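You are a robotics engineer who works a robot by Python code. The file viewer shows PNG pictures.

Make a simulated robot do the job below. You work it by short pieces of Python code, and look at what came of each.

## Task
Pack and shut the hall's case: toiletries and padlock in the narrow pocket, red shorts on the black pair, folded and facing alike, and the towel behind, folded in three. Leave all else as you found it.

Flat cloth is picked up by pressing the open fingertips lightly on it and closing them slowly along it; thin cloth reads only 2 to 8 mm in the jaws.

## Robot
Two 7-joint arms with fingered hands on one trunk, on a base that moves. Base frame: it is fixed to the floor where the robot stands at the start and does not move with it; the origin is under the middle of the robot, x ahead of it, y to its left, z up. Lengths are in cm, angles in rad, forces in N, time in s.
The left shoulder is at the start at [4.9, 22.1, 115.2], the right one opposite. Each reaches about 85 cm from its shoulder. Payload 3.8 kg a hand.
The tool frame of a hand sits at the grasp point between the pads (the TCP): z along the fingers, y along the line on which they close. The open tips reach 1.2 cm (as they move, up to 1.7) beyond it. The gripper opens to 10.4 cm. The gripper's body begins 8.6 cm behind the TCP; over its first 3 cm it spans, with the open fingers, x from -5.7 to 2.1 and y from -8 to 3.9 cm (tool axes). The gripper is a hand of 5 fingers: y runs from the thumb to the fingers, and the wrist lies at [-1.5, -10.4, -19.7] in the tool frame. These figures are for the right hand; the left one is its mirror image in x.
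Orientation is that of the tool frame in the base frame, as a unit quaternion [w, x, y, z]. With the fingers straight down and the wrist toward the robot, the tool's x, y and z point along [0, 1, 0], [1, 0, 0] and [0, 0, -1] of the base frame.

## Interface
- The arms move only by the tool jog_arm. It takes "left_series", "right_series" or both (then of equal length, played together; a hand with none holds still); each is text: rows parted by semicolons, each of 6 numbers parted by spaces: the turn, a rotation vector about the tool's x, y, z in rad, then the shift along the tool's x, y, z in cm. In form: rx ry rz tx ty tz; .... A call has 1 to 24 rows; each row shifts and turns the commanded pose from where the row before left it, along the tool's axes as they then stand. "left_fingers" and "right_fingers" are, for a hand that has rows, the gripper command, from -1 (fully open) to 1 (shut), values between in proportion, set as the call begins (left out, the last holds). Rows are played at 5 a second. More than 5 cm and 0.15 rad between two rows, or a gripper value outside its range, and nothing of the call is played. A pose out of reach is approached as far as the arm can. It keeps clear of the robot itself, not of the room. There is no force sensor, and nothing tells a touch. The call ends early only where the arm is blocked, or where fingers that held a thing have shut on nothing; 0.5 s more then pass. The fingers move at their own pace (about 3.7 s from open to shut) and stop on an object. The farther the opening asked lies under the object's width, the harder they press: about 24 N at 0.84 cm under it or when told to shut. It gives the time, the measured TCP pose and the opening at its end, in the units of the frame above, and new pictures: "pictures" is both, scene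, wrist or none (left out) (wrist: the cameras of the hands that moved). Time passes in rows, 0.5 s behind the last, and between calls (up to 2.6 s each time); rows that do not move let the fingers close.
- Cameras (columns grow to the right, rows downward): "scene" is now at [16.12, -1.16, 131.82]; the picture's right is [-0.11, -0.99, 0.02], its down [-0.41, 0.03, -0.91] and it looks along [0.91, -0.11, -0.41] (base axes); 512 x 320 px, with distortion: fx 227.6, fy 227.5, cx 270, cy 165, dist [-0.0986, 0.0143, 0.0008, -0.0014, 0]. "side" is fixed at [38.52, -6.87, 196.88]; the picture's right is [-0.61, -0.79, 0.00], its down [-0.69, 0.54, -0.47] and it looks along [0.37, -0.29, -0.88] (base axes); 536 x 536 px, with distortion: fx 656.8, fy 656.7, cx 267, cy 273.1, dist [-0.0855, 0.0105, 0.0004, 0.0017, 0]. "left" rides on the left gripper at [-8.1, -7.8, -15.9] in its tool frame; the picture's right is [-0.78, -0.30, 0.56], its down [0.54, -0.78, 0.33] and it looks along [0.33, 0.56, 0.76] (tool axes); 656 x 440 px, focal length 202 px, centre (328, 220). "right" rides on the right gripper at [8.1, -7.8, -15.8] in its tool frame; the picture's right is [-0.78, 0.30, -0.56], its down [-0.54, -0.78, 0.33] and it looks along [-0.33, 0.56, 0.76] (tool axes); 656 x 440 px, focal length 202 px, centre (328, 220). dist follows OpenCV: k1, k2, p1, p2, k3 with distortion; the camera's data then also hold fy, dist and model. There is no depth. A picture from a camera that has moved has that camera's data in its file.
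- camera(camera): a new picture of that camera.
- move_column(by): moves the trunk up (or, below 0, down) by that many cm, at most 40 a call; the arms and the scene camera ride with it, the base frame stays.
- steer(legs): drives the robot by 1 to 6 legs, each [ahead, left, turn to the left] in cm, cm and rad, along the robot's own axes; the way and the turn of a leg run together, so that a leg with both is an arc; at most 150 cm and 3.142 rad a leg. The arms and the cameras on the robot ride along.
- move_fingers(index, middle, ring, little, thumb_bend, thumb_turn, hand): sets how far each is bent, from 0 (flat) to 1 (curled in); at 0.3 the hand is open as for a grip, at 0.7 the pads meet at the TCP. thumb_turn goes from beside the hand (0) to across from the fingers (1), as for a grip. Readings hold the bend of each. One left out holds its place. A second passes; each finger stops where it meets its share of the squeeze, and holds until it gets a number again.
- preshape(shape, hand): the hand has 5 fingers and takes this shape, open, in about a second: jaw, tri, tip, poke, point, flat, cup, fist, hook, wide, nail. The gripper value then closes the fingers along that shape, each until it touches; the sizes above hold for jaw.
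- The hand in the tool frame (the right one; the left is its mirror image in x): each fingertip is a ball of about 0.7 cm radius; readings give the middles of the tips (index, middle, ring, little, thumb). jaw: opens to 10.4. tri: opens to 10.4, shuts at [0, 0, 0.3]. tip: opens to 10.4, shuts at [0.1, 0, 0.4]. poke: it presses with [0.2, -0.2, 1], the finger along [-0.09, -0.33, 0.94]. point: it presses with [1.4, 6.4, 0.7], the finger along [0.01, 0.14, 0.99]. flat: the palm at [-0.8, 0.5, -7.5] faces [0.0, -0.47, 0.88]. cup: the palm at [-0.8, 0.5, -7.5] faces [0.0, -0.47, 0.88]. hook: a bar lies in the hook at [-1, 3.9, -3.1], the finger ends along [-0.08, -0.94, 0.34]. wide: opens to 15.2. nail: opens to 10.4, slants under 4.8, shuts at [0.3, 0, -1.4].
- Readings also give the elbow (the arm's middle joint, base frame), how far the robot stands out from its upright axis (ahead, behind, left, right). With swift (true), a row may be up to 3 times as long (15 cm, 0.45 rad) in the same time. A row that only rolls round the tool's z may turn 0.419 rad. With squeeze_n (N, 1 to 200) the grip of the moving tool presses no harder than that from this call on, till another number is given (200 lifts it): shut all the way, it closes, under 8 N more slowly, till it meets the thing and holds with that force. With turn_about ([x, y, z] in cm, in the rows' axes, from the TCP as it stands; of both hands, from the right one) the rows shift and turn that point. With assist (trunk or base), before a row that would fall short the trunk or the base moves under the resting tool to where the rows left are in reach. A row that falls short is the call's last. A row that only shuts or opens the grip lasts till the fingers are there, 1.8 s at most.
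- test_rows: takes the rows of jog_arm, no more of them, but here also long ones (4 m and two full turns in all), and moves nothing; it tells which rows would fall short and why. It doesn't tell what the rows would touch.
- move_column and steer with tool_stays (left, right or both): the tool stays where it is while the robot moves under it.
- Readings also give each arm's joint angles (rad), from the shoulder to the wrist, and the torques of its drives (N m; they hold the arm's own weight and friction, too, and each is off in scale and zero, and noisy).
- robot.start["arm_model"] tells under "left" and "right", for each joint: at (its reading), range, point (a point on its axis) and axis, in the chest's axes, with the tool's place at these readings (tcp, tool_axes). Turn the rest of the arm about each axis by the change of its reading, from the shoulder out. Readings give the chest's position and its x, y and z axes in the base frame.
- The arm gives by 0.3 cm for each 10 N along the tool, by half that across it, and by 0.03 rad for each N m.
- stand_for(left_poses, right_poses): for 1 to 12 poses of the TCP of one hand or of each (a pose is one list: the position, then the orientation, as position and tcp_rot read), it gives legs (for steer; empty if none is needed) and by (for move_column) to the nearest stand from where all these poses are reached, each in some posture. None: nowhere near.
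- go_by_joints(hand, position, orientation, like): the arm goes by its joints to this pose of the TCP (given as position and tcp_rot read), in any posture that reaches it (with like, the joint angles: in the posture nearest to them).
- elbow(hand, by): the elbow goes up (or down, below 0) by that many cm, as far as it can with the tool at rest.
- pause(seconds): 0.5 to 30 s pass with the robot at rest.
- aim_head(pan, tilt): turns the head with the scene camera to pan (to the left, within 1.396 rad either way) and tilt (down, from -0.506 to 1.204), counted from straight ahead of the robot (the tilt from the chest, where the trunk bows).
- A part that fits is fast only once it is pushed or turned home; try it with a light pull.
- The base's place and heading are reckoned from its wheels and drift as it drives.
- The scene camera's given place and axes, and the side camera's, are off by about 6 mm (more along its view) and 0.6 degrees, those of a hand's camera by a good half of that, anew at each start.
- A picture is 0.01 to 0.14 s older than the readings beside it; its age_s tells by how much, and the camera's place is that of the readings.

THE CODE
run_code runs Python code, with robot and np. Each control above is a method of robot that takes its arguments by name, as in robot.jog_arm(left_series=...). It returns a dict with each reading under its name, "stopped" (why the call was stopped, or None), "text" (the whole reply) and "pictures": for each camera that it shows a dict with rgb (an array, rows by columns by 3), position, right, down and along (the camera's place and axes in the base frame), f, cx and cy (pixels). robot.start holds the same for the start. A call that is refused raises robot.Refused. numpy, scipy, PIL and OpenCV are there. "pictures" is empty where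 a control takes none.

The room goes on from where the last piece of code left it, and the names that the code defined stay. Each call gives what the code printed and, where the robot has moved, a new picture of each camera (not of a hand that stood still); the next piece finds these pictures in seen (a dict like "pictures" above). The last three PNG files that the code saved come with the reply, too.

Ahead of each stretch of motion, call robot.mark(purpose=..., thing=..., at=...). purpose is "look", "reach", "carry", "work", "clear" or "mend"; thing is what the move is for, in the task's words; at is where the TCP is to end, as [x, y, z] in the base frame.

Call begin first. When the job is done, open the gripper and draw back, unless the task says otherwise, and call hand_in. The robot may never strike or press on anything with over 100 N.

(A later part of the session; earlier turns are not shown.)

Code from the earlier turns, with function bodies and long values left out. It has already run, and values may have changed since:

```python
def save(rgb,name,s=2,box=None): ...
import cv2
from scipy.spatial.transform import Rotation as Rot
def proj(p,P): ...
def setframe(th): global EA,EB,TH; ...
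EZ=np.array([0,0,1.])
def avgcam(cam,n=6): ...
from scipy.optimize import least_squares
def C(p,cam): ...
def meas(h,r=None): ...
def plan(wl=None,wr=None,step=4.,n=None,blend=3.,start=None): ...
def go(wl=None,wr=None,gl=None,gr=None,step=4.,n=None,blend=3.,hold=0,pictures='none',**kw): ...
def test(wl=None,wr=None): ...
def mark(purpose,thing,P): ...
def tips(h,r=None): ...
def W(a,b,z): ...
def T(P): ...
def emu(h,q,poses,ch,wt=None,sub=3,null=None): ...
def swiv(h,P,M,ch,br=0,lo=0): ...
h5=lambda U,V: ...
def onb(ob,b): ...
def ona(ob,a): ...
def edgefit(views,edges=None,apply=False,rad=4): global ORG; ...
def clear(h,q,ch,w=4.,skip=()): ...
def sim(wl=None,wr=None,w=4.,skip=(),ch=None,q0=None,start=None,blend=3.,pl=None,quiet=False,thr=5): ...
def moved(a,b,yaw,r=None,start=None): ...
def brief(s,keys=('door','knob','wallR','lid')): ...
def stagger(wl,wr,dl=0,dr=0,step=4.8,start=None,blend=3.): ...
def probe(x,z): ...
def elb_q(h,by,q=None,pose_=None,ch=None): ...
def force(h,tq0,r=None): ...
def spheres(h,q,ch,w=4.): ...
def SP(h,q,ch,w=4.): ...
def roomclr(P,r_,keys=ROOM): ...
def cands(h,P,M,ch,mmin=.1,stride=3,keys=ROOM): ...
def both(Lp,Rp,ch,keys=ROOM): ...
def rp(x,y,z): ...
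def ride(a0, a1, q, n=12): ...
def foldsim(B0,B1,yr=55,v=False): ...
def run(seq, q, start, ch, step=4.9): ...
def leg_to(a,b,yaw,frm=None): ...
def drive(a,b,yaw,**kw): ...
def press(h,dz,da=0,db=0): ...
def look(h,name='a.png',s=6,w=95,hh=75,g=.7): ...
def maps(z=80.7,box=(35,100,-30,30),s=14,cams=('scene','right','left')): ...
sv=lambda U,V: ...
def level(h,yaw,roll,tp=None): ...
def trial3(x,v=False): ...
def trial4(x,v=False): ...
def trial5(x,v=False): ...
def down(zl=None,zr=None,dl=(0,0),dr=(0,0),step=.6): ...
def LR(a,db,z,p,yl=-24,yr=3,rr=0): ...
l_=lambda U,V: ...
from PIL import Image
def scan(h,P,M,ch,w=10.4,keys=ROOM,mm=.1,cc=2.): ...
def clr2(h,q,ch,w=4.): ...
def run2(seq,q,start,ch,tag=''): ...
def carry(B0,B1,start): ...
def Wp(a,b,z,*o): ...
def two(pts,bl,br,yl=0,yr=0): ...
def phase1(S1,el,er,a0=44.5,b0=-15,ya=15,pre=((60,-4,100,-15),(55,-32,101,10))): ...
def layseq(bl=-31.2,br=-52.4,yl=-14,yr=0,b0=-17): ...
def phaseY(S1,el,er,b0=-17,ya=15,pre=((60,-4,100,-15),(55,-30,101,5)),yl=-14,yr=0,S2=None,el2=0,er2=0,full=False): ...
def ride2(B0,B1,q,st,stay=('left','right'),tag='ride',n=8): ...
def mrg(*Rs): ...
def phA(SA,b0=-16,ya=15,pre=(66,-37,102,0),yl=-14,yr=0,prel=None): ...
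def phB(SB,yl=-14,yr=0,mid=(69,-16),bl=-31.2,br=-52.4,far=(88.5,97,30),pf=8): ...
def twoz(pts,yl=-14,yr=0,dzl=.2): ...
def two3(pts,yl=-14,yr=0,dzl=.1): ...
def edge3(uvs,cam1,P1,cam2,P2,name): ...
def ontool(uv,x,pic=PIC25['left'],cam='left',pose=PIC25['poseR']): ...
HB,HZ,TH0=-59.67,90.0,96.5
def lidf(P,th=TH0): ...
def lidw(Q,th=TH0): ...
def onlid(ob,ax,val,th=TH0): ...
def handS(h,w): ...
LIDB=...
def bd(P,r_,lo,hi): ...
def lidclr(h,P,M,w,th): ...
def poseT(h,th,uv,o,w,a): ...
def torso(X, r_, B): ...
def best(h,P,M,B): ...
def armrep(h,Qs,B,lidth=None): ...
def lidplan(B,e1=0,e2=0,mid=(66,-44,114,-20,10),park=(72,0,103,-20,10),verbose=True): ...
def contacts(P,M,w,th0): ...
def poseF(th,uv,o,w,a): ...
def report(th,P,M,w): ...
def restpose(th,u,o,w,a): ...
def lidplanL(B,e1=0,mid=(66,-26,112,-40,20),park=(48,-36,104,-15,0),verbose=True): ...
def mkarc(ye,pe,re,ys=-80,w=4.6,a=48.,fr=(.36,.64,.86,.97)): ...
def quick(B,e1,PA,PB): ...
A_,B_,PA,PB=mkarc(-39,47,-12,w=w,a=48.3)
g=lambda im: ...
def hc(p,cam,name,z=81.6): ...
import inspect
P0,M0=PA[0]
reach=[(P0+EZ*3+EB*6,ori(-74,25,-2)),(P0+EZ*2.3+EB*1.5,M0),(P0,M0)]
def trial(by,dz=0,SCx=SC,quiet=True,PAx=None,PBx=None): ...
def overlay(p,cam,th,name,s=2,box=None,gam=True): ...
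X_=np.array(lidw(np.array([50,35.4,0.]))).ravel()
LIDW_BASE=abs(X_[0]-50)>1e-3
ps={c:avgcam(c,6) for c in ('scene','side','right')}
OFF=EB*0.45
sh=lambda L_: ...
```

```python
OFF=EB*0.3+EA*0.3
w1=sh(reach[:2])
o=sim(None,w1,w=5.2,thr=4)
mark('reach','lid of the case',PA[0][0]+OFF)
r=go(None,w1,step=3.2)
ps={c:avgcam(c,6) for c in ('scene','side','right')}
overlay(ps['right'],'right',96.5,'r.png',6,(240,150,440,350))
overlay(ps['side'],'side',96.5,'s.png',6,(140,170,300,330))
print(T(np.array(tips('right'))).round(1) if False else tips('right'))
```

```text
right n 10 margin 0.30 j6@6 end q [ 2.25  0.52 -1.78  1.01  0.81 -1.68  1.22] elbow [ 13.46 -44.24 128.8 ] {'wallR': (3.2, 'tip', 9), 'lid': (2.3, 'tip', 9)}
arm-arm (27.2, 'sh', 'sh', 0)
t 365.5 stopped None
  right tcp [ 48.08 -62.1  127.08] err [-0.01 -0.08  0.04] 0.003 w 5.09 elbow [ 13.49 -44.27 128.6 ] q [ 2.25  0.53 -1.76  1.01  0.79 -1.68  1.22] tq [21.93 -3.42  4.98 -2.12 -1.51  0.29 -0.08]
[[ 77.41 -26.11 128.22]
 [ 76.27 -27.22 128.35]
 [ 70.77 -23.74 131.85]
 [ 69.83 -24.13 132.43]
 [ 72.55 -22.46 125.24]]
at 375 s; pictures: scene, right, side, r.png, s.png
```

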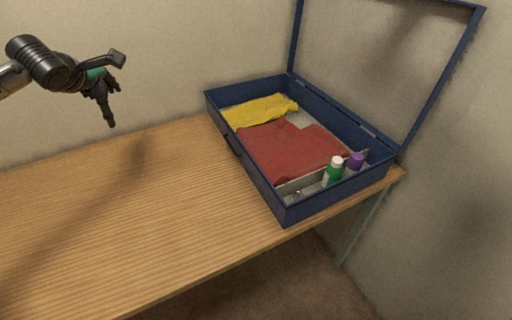

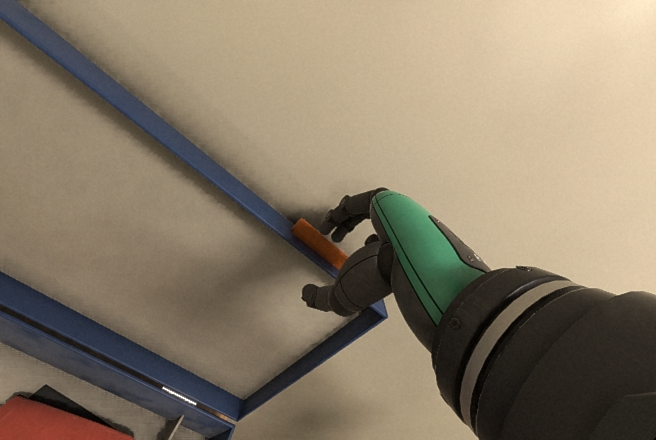

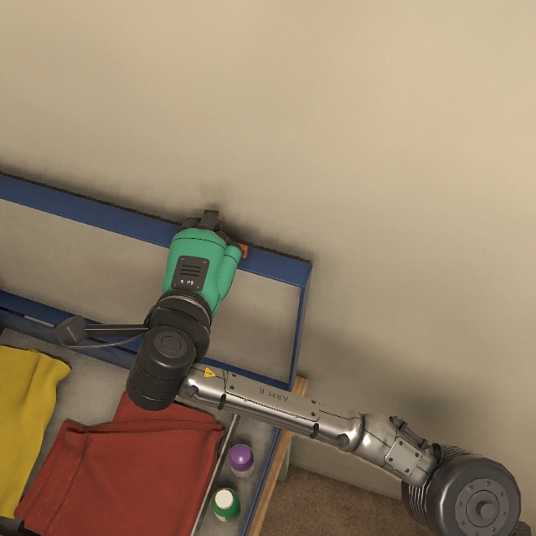

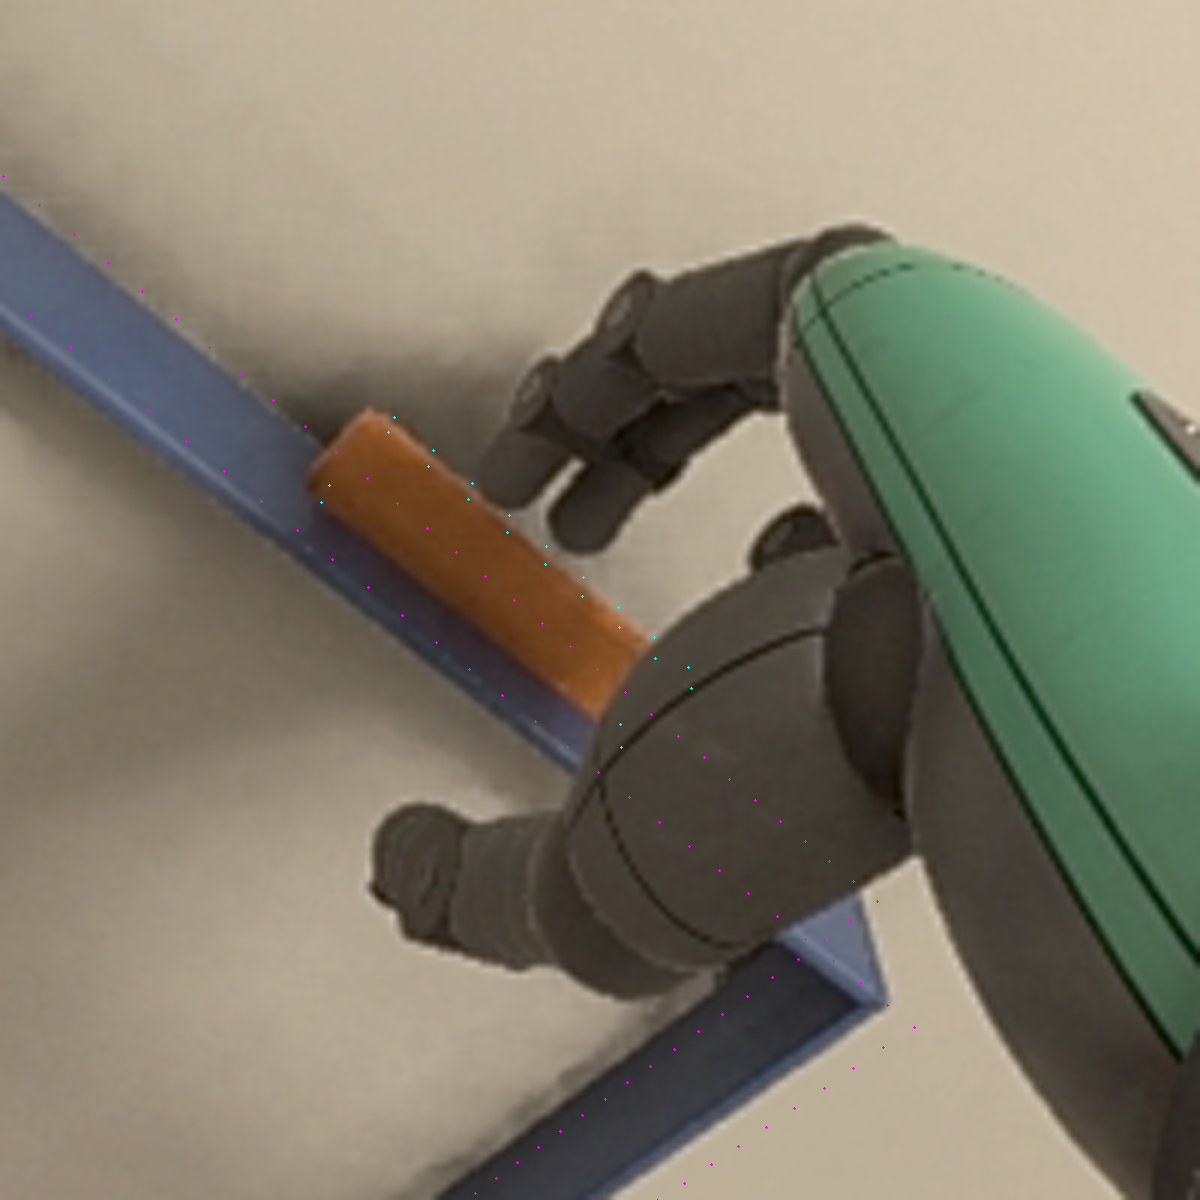

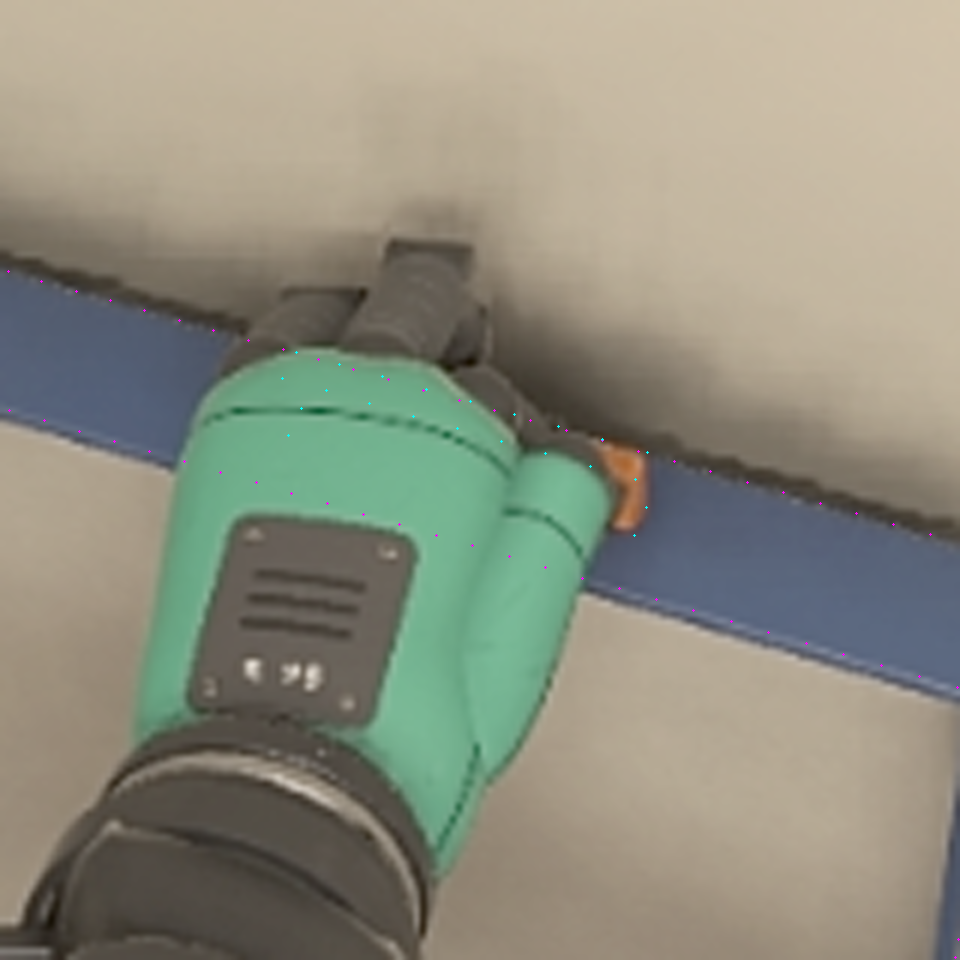

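```python
pc=C(ps['right'],'right')
save(g(ps['right']['rgb']),'r.png',8,(190,370,290,440))
cv=lambda x,y:(240+(x+.5)/6-.5,150+(y+.5)/6-.5)
obs_=[((51.5,37.35,2.15),cv(370,407)),((51.5,35.4,1.4),cv(306,484)),((35.4,35.4,0),cv(888,1000))]
ln=[((35.4,0,0),(35.4,35.4,0),cv(600,1197)),((35.4,35.4,0),(93,35.4,0),cv(3,324)),((35.4,35.4,3.5),(93,35.4,3.5),cv(3,188)),((35.4,35.4,0),(93,35.4,0),cv(575,775))]
def rs(x):
    off=EA*x[0]+EB*x[1]+EZ*x[2]; o_=[]
    pr_=lambda Q_:np.array(proj(pc,W(*lidw(np.array(Q_,float)))+off)).ravel()[:2]
    for Q_,uv_ in obs_: o_+=list(pr_(Q_)-uv_)
    for Qa,Qb,uv_ in ln:
        Qb=np.array(Qa)+(np.array(Qb)-Qa)*0.6; Qa_=np.array(Qa)+(np.array(Qb)-Qa)*0.3
        a1,b1_=pr_(Qa_),pr_(Qb); d_=(b1_-a1)/np.linalg.norm(b1_-a1); o_.append(d_[0]*(uv_[1]-a1[1])-d_[1]*(uv_[0]-a1[0]))
    return np.array(o_)
s_=least_squares(rs,np.zeros(3)); print(s_.x.round(2),s_.fun.round(1)); print(np.sqrt(np.diag(np.linalg.inv(s_.jac.T@s_.jac))).round(2))
tp_=tips('right')
for i in (0,1,4): print(lidf(T(tp_[i])-s_.x).round(2))
```

```text
[ 0.38 -0.45 -0.49] [-0.2  0.5 -1.6  1.5 -1.4  1.3 -0.5 -2.6  0.  -1.6]
[0.09 0.15 0.11]
[49.08 39.02  0.48]
[47.52 39.17  0.74]
[47.11 35.41 -4.89]
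at 375 s; pictures: r.png
```

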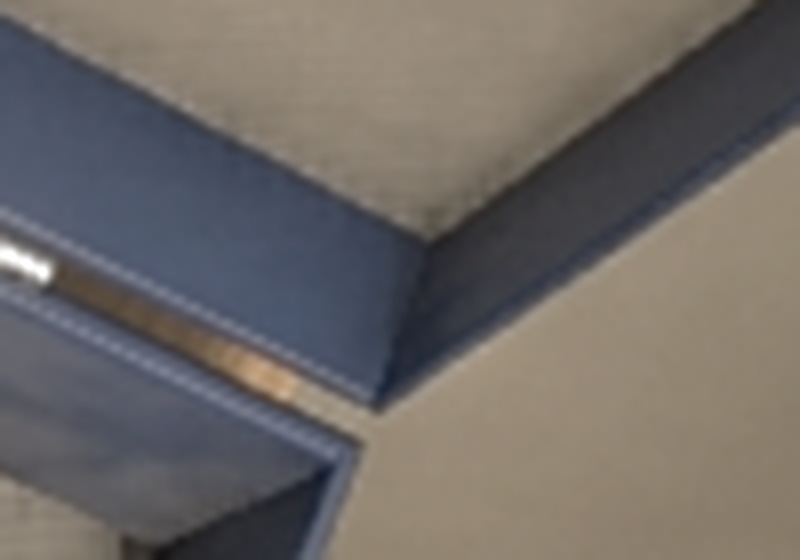

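```python
HS=handS('right',5.1)
print(type(HS), HS[:3] if isinstance(HS,(list,tuple)) else HS)
Pm,Mm=meas('right')
pcs=C(ps['side'],'side')
box=(160,190,270,300); s=9
im=np.ascontiguousarray(np.clip(g(ps['side']['rgb']),0,255).astype(np.uint8))
im=cv2.resize(im[box[1]:box[3],box[0]:box[2]],None,fx=s,fy=s,interpolation=cv2.INTER_CUBIC)
for X_ in tips('right'):
    u_=np.array(proj(pcs,X_)).ravel()[:2]; d_=(X_-pcs['position'])@np.array(pcs['along'])
    cv2.circle(im,(int((u_[0]-box[0]+.5)*s),int((u_[1]-box[1]+.5)*s)),int(0.7*656/d_*s),(255,0,0),1)
Image.fromarray(im).save('s.png')
print(T(pcs['position']),T(pc['position']))
```

```text
<class 'tuple'> (['i0', 'i0h', 'i1', 'i1h', 'i2', 'i2h', 'i3', 'i3h', 'i4', 'm0', 'm0h', 'm1', 'm1h', 'm2', 'm2h', 'm3', 'm3h', 'm4', 't00', 't01', 't02', 't10', 't11', 't12', 't20', 't21', 't22', 'thenar', 'ring', 'ring', 'ring', 'lit', 'lit', 'lit', 'palm', 'palm', 'palm', 'cam', 'wr', 'wr'], array([[  0.87,   3.25,   0.36],
       [  0.87,   3.54,  -0.32],
       [  0.87,   3.83,  -1.  ],
       [  0.87,   4.09,  -2.26],
       [  0.87,   4.36,  -3.53],
       [  0.87,   4.25,  -4.67],
       [  0.87,   4.14,  -5.8 ],
       [  0.87,   3.72,  -6.9 ],
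       [  0.87,   3.1 ,  -8.  ],
       [ -0.9 ,   3.25,   0.36],
       [ -0.9 ,   3.54,  -0.32],
       [ -0.9 ,   3.83,  -1.  ],
       [ -0.9 ,   4.09,  -2.26],
       [ -0.9 ,   4.36,  -3.53],
       [ -0.9 ,   4.25,  -4.67],
       [ -0.9 ,   4.14,  -5.8 ],
       [ -0.9 ,   3.72,  -6.9 ],
       [ -0.9 ,   3.1 ,  -8.  ],
       [  0.  ,  -3.35,   0.3 ],
       [  0.  ,  -3.65,  -0.34],
       [  0.  ,  -3.96,  -1.01],
       [  0.  ,  -4.25,  -1.65],
       [  0.  ,  -4.24,  -2.56],
       [  0.  ,  -4.23,  -3.49],
       [  0.  ,  -4.21,  -4.4 ],
       [  0.  ,  -4.11,  -5.09],
       [  0.  ,  -4.  ,  -5.81],
       [  0.2 ,  -3.89,  -6.5 ],
       [ -2.6 ,   2.3 ,  -4.  ],
       [ -2.6 ,   0.  ,  -4.1 ],
       [ -2.6 ,   2.9 ,  -8.  ],
       [ -4.2 ,   1.8 ,  -5.  ],
       [ -3.9 ,  -0.3 ,  -5.  ],
       [ -4.5 ,   2.4 ,  -8.5 ],
       [ -1.5 ,  -3.  , -10.8 ],
       [  0.  ,   1.  ,  -8.8 ],
       [ -3.2 ,   1.  ,  -8.8 ],
       [  8.6 ,  -8.6 , -17.  ],
       [ -1.5 , -10.4 , -19.7 ],
       [ -1.5 ,  -7.5 , -15.  ]]), array([0.7 , 0.72, 0.75, 0.81, 0.87, 0.94, 1.  , 1.12, 1.25, 0.7 , 0.72,
       0.75, 0.81, 0.87, 0.94, 1.  , 1.12, 1.25, 0.72, 0.77, 0.82, 0.87,
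       0.93, 0.99, 1.05, 1.36, 1.69, 2.  , 0.9 , 0.85, 1.25, 0.9 , 0.85,
       1.25, 3.9 , 2.4 , 2.4 , 2.6 , 4.6 , 4.  ]))
[ 28.3  -27.21 196.8 ] [ 54.48 -46.05 137.7 ]
at 375 s; pictures: s.png
```

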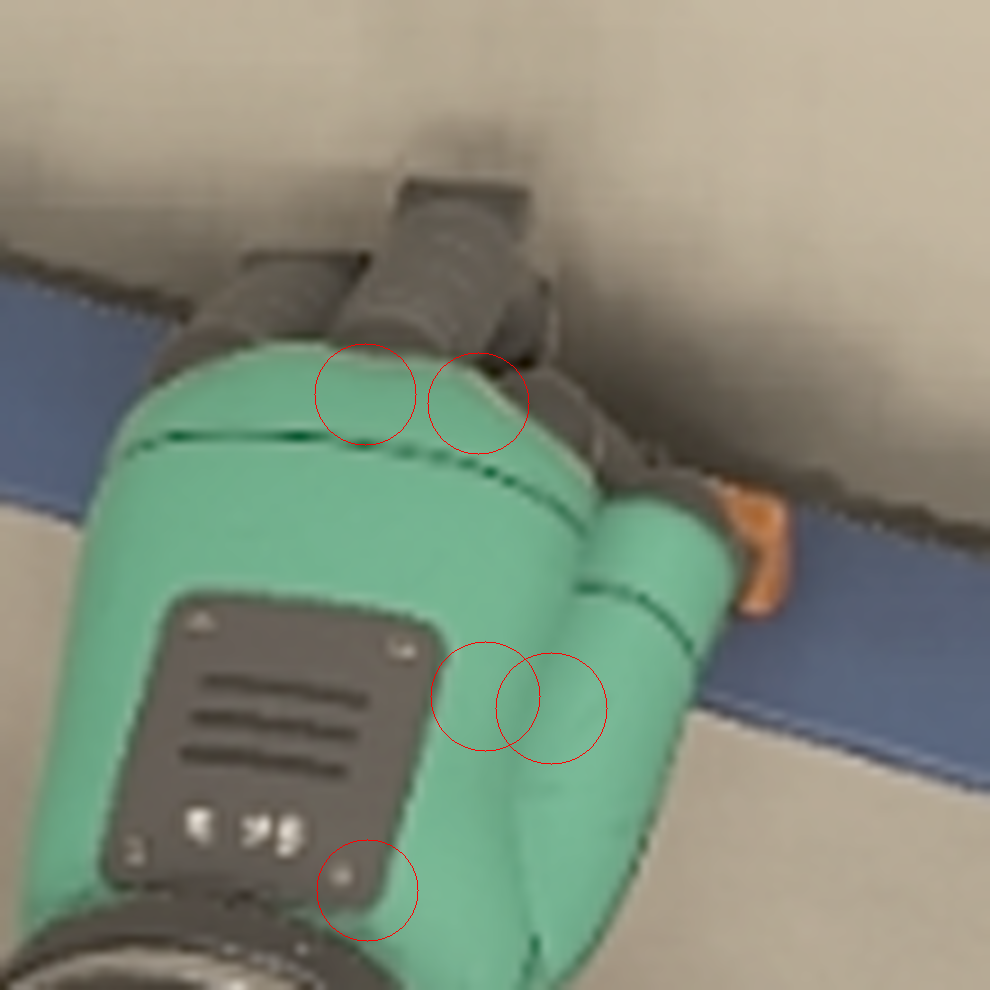

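```python
Pp=np.array([64.7,-11.17,119.03]); Mp_=Rot.from_quat([0.755,0.644,0.079,0.091]).as_matrix()
pc0=dict(pc)
Rrel=Mp_@Mm.T
pc0['position']=Pp+Rrel@(np.array(pc['position'])-Pm)
for k_ in ('right','down','along'): pc0[k_]=Rrel@np.array(pc[k_])
print(T(pc0['position']),T(pc['position']))
# check reconstruction with the former overlay: model tab corner was drawn at (338,168)/10+(400,170)
print(proj(pc0,W(*lidw(np.array([51.5,37.35,2.15])))))
def tri2(o1,o2):
    f_=lambda X_:np.r_[np.array(proj(pc0,X_)).ravel()[:2]-o1,np.array(proj(pc,X_)).ravel()[:2]-o2]
    s__=least_squares(f_,W(50,-64,126)); return T(s__.x).round(2),s__.fun.round(1)
for nm_,o1,o2,Q_ in (('tab far top',(429.85,184.75),cv(370,407),(51.5,37.35,2.15)),('tab far bottom',(419.55,191.75),cv(306,484),(51.5,35.4,1.4)),('hinge corner',(312.0,345.2),(236.8,420.8),(35.4,0,0))):
    X_,e_=tri2(np.array(o1),np.array(o2)); print(nm_,X_,e_,'model',lidw(np.array(Q_,float)).round(2))
print(T(tp_[0]),T(tp_[1]),T(tp_[4]))
```

```text
[ 44.15 -31.37 133.2 ] [ 54.48 -46.05 137.7 ]
[[433.91 186.74]]
tab far top [ 52.01 -66.   126.65] [ 0.9  0.2 -0.7  0.1] model [ 51.5  -66.03 126.87]
tab far bottom [ 51.91 -65.32 124.92] [ 0.3  0.1 -0.2  0. ] model [ 51.5  -65.07 125.01]
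hinge corner [ 35.59 -60.4   89.64] [ 0.7  0.3 -0.6 -0. ] model [ 35.4  -59.67  90.  ]
[ 49.46 -65.02 128.22] [ 47.9  -65.29 128.35] [ 47.49 -59.27 125.24]
at 375 s; pictures: none, as the robot has not moved
```

```python
OFF=EA*0.45-EB*0.1-EZ*0.15
w2=[(P0+OFF-EB*0.25+EZ*2.1,M0),(P0+OFF-EB*0.25,M0)]
pl_2=plan(None,w2,step=1.2,blend=0.6)
o=sim(pl=pl_2,w=5.2,thr=4)
mark('reach','lid of the case',w2[-1][0])
r=go(None,w2,step=1.2,blend=0.6)
ps={c:avgcam(c,6) for c in ('side','right')}
overlay(ps['right'],'right',96.5,'r.png',6,(240,150,440,350))
overlay(ps['side'],'side',96.5,'s.png',6,(140,170,300,330))
print(np.array([T(x) for x in tips('right')]).round(2))
```

```text
right n 5 margin 0.34 j6@0 end q [ 2.21  0.56 -1.77  1.02  0.78 -1.63  1.23] elbow [ 13.26 -45.24 127.41] {'wallR': (1.1, 'tip', 4), 'lid': (-0.2, 'tip', 4)}
arm-arm (27.2, 'sh', 'sh', 0)
t 377.7 stopped None
  right tcp [ 48.22 -64.16 124.64] err [-0.02  0.01  0.05] 0.003 w 5.09 elbow [ 13.12 -45.21 127.7 ] q [ 2.22  0.56 -1.79  1.02  0.79 -1.63  1.24] tq [21.83 -3.85  5.4  -2.23 -1.37  0.42 -0.12]
[[ 49.61 -67.07 125.78]
 [ 48.05 -67.35 125.91]
 [ 45.42 -61.39 129.4 ]
 [ 44.43 -61.2  129.98]
 [ 47.63 -61.33 122.8 ]]
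at 384 s; pictures: scene, right, side, r.png, s.png
```

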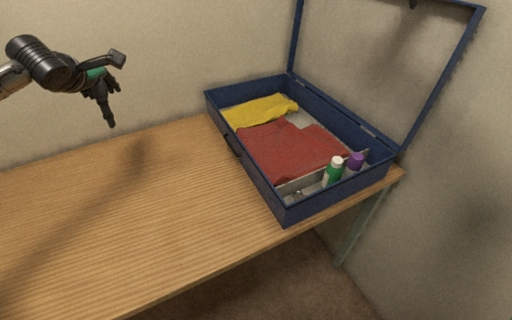

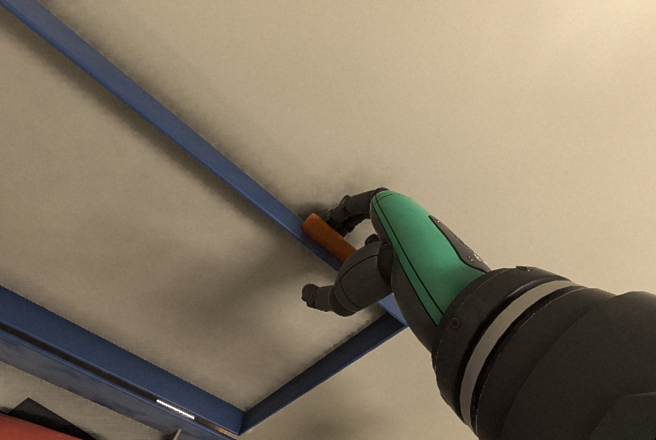

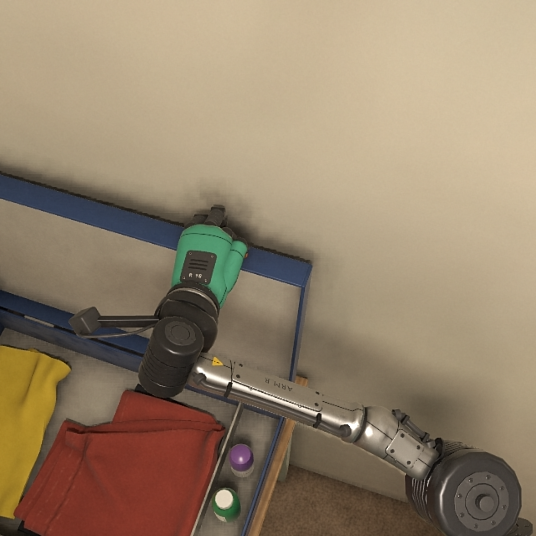

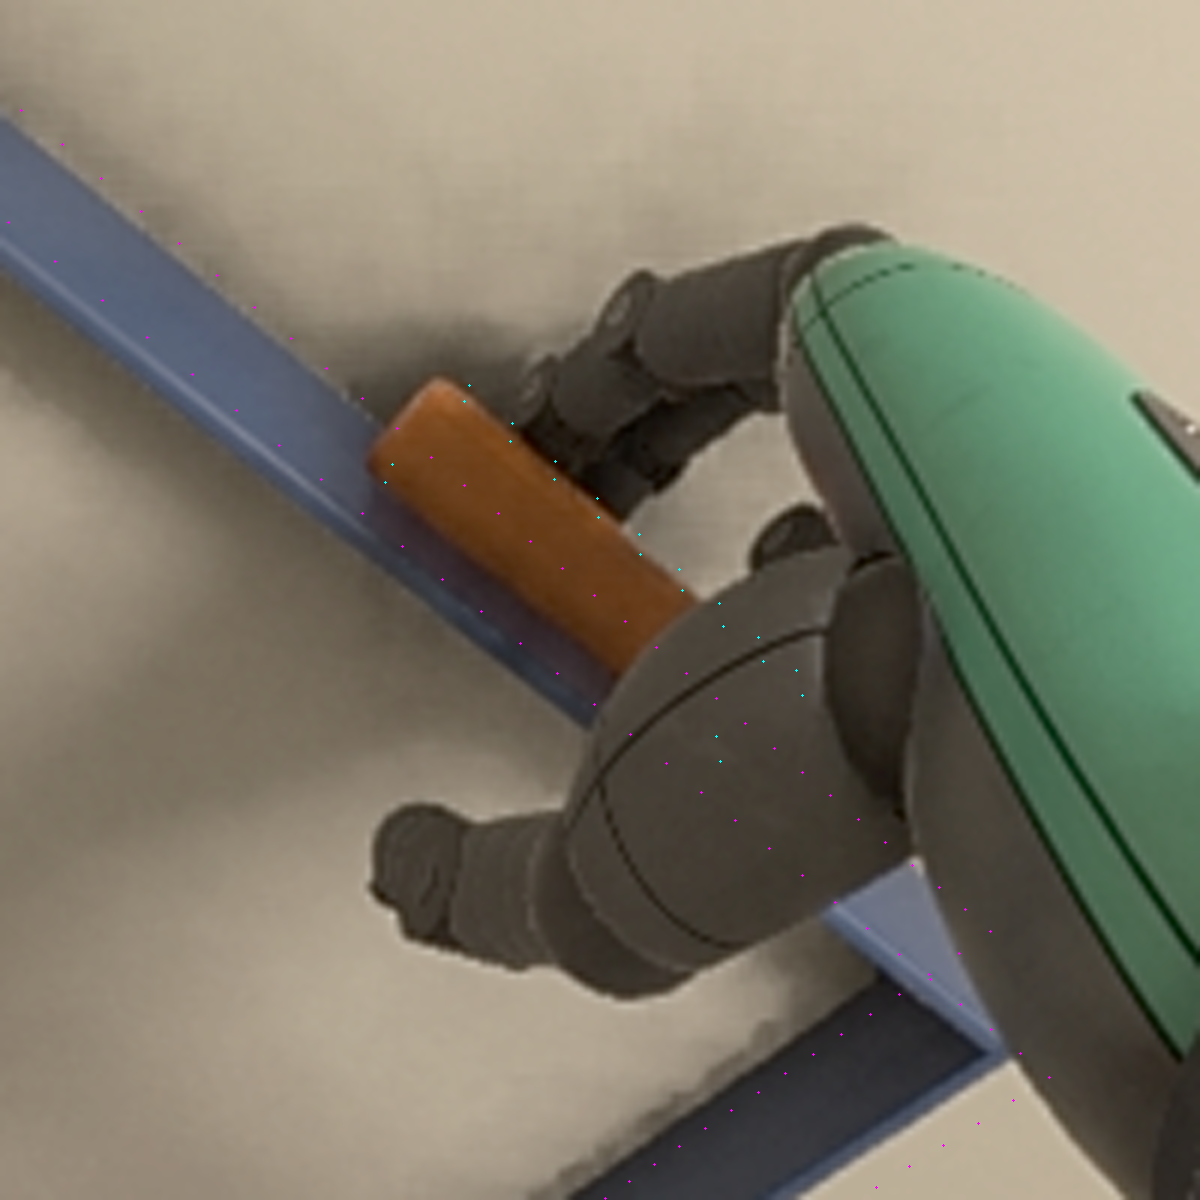

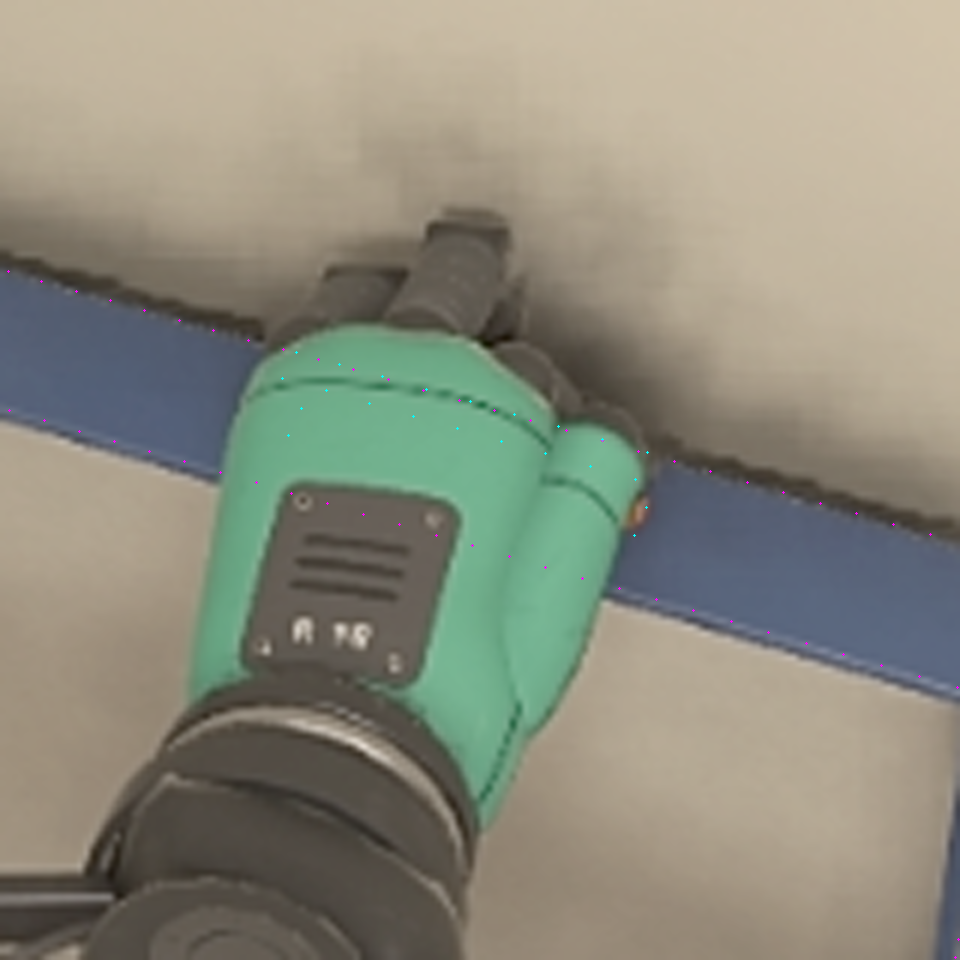

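```python
w3=sh(PA[1:])
o=sim(None,w3,w=5.2,thr=4)
mark('work','lid of the case',PB[-1][0]+OFF)
r=go(None,w3,step=1.8)
ps={c:avgcam(c,6) for c in ('side','right','scene')}
def lidangle(p,cam,pts_):
    pc_=C(p,cam)
    f_=lambda x:np.concatenate([np.array(proj(pc_,W(*lidw(np.array(Q_,float),x[0]))+(OFF if cam!='side' else 0))).ravel()[:2]-uv_ for Q_,uv_ in pts_])
    s__=least_squares(f_,[60.]); return s__.x.round(1),s__.fun.round(1)
overlay(ps['right'],'right',67,'r.png',6,(240,150,440,350))
overlay(ps['side'],'side',67,'s.png',3,(0,200,330,536))
overlay(ps['scene'],'scene',67,'sc.png',4,(190,0,500,240))
print(r['right_bend'],r['right_grip_width'])
```

```text
right n 8 margin 0.07 j6@7 end q [ 2.26  0.51 -1.83  1.54  0.68 -1.94  1.55] elbow [ 13.65 -44.02 128.88] {'wallR': (2.3, 'tip', 0), 'lid': (-0.1, 'tip', 0)}
arm-arm (25.3, 'cam', 'cam', 7)
t 388.1 stopped None
  right tcp [ 48.09 -48.63 123.53] err [ 0.   -0.02 -0.03] 0.003 w 5.23 elbow [ 13.66 -44.03 128.91] q [ 2.26  0.51 -1.83  1.54  0.68 -1.94  1.55] tq [21.02 -0.72  6.31 -3.42 -1.41  0.02 -0.11]
[0.5, 0.5, 0.95, 0.96, 0.49, 1.0] 5.23
at 398 s; pictures: scene, right, side, r.png, s.png, sc.png
```

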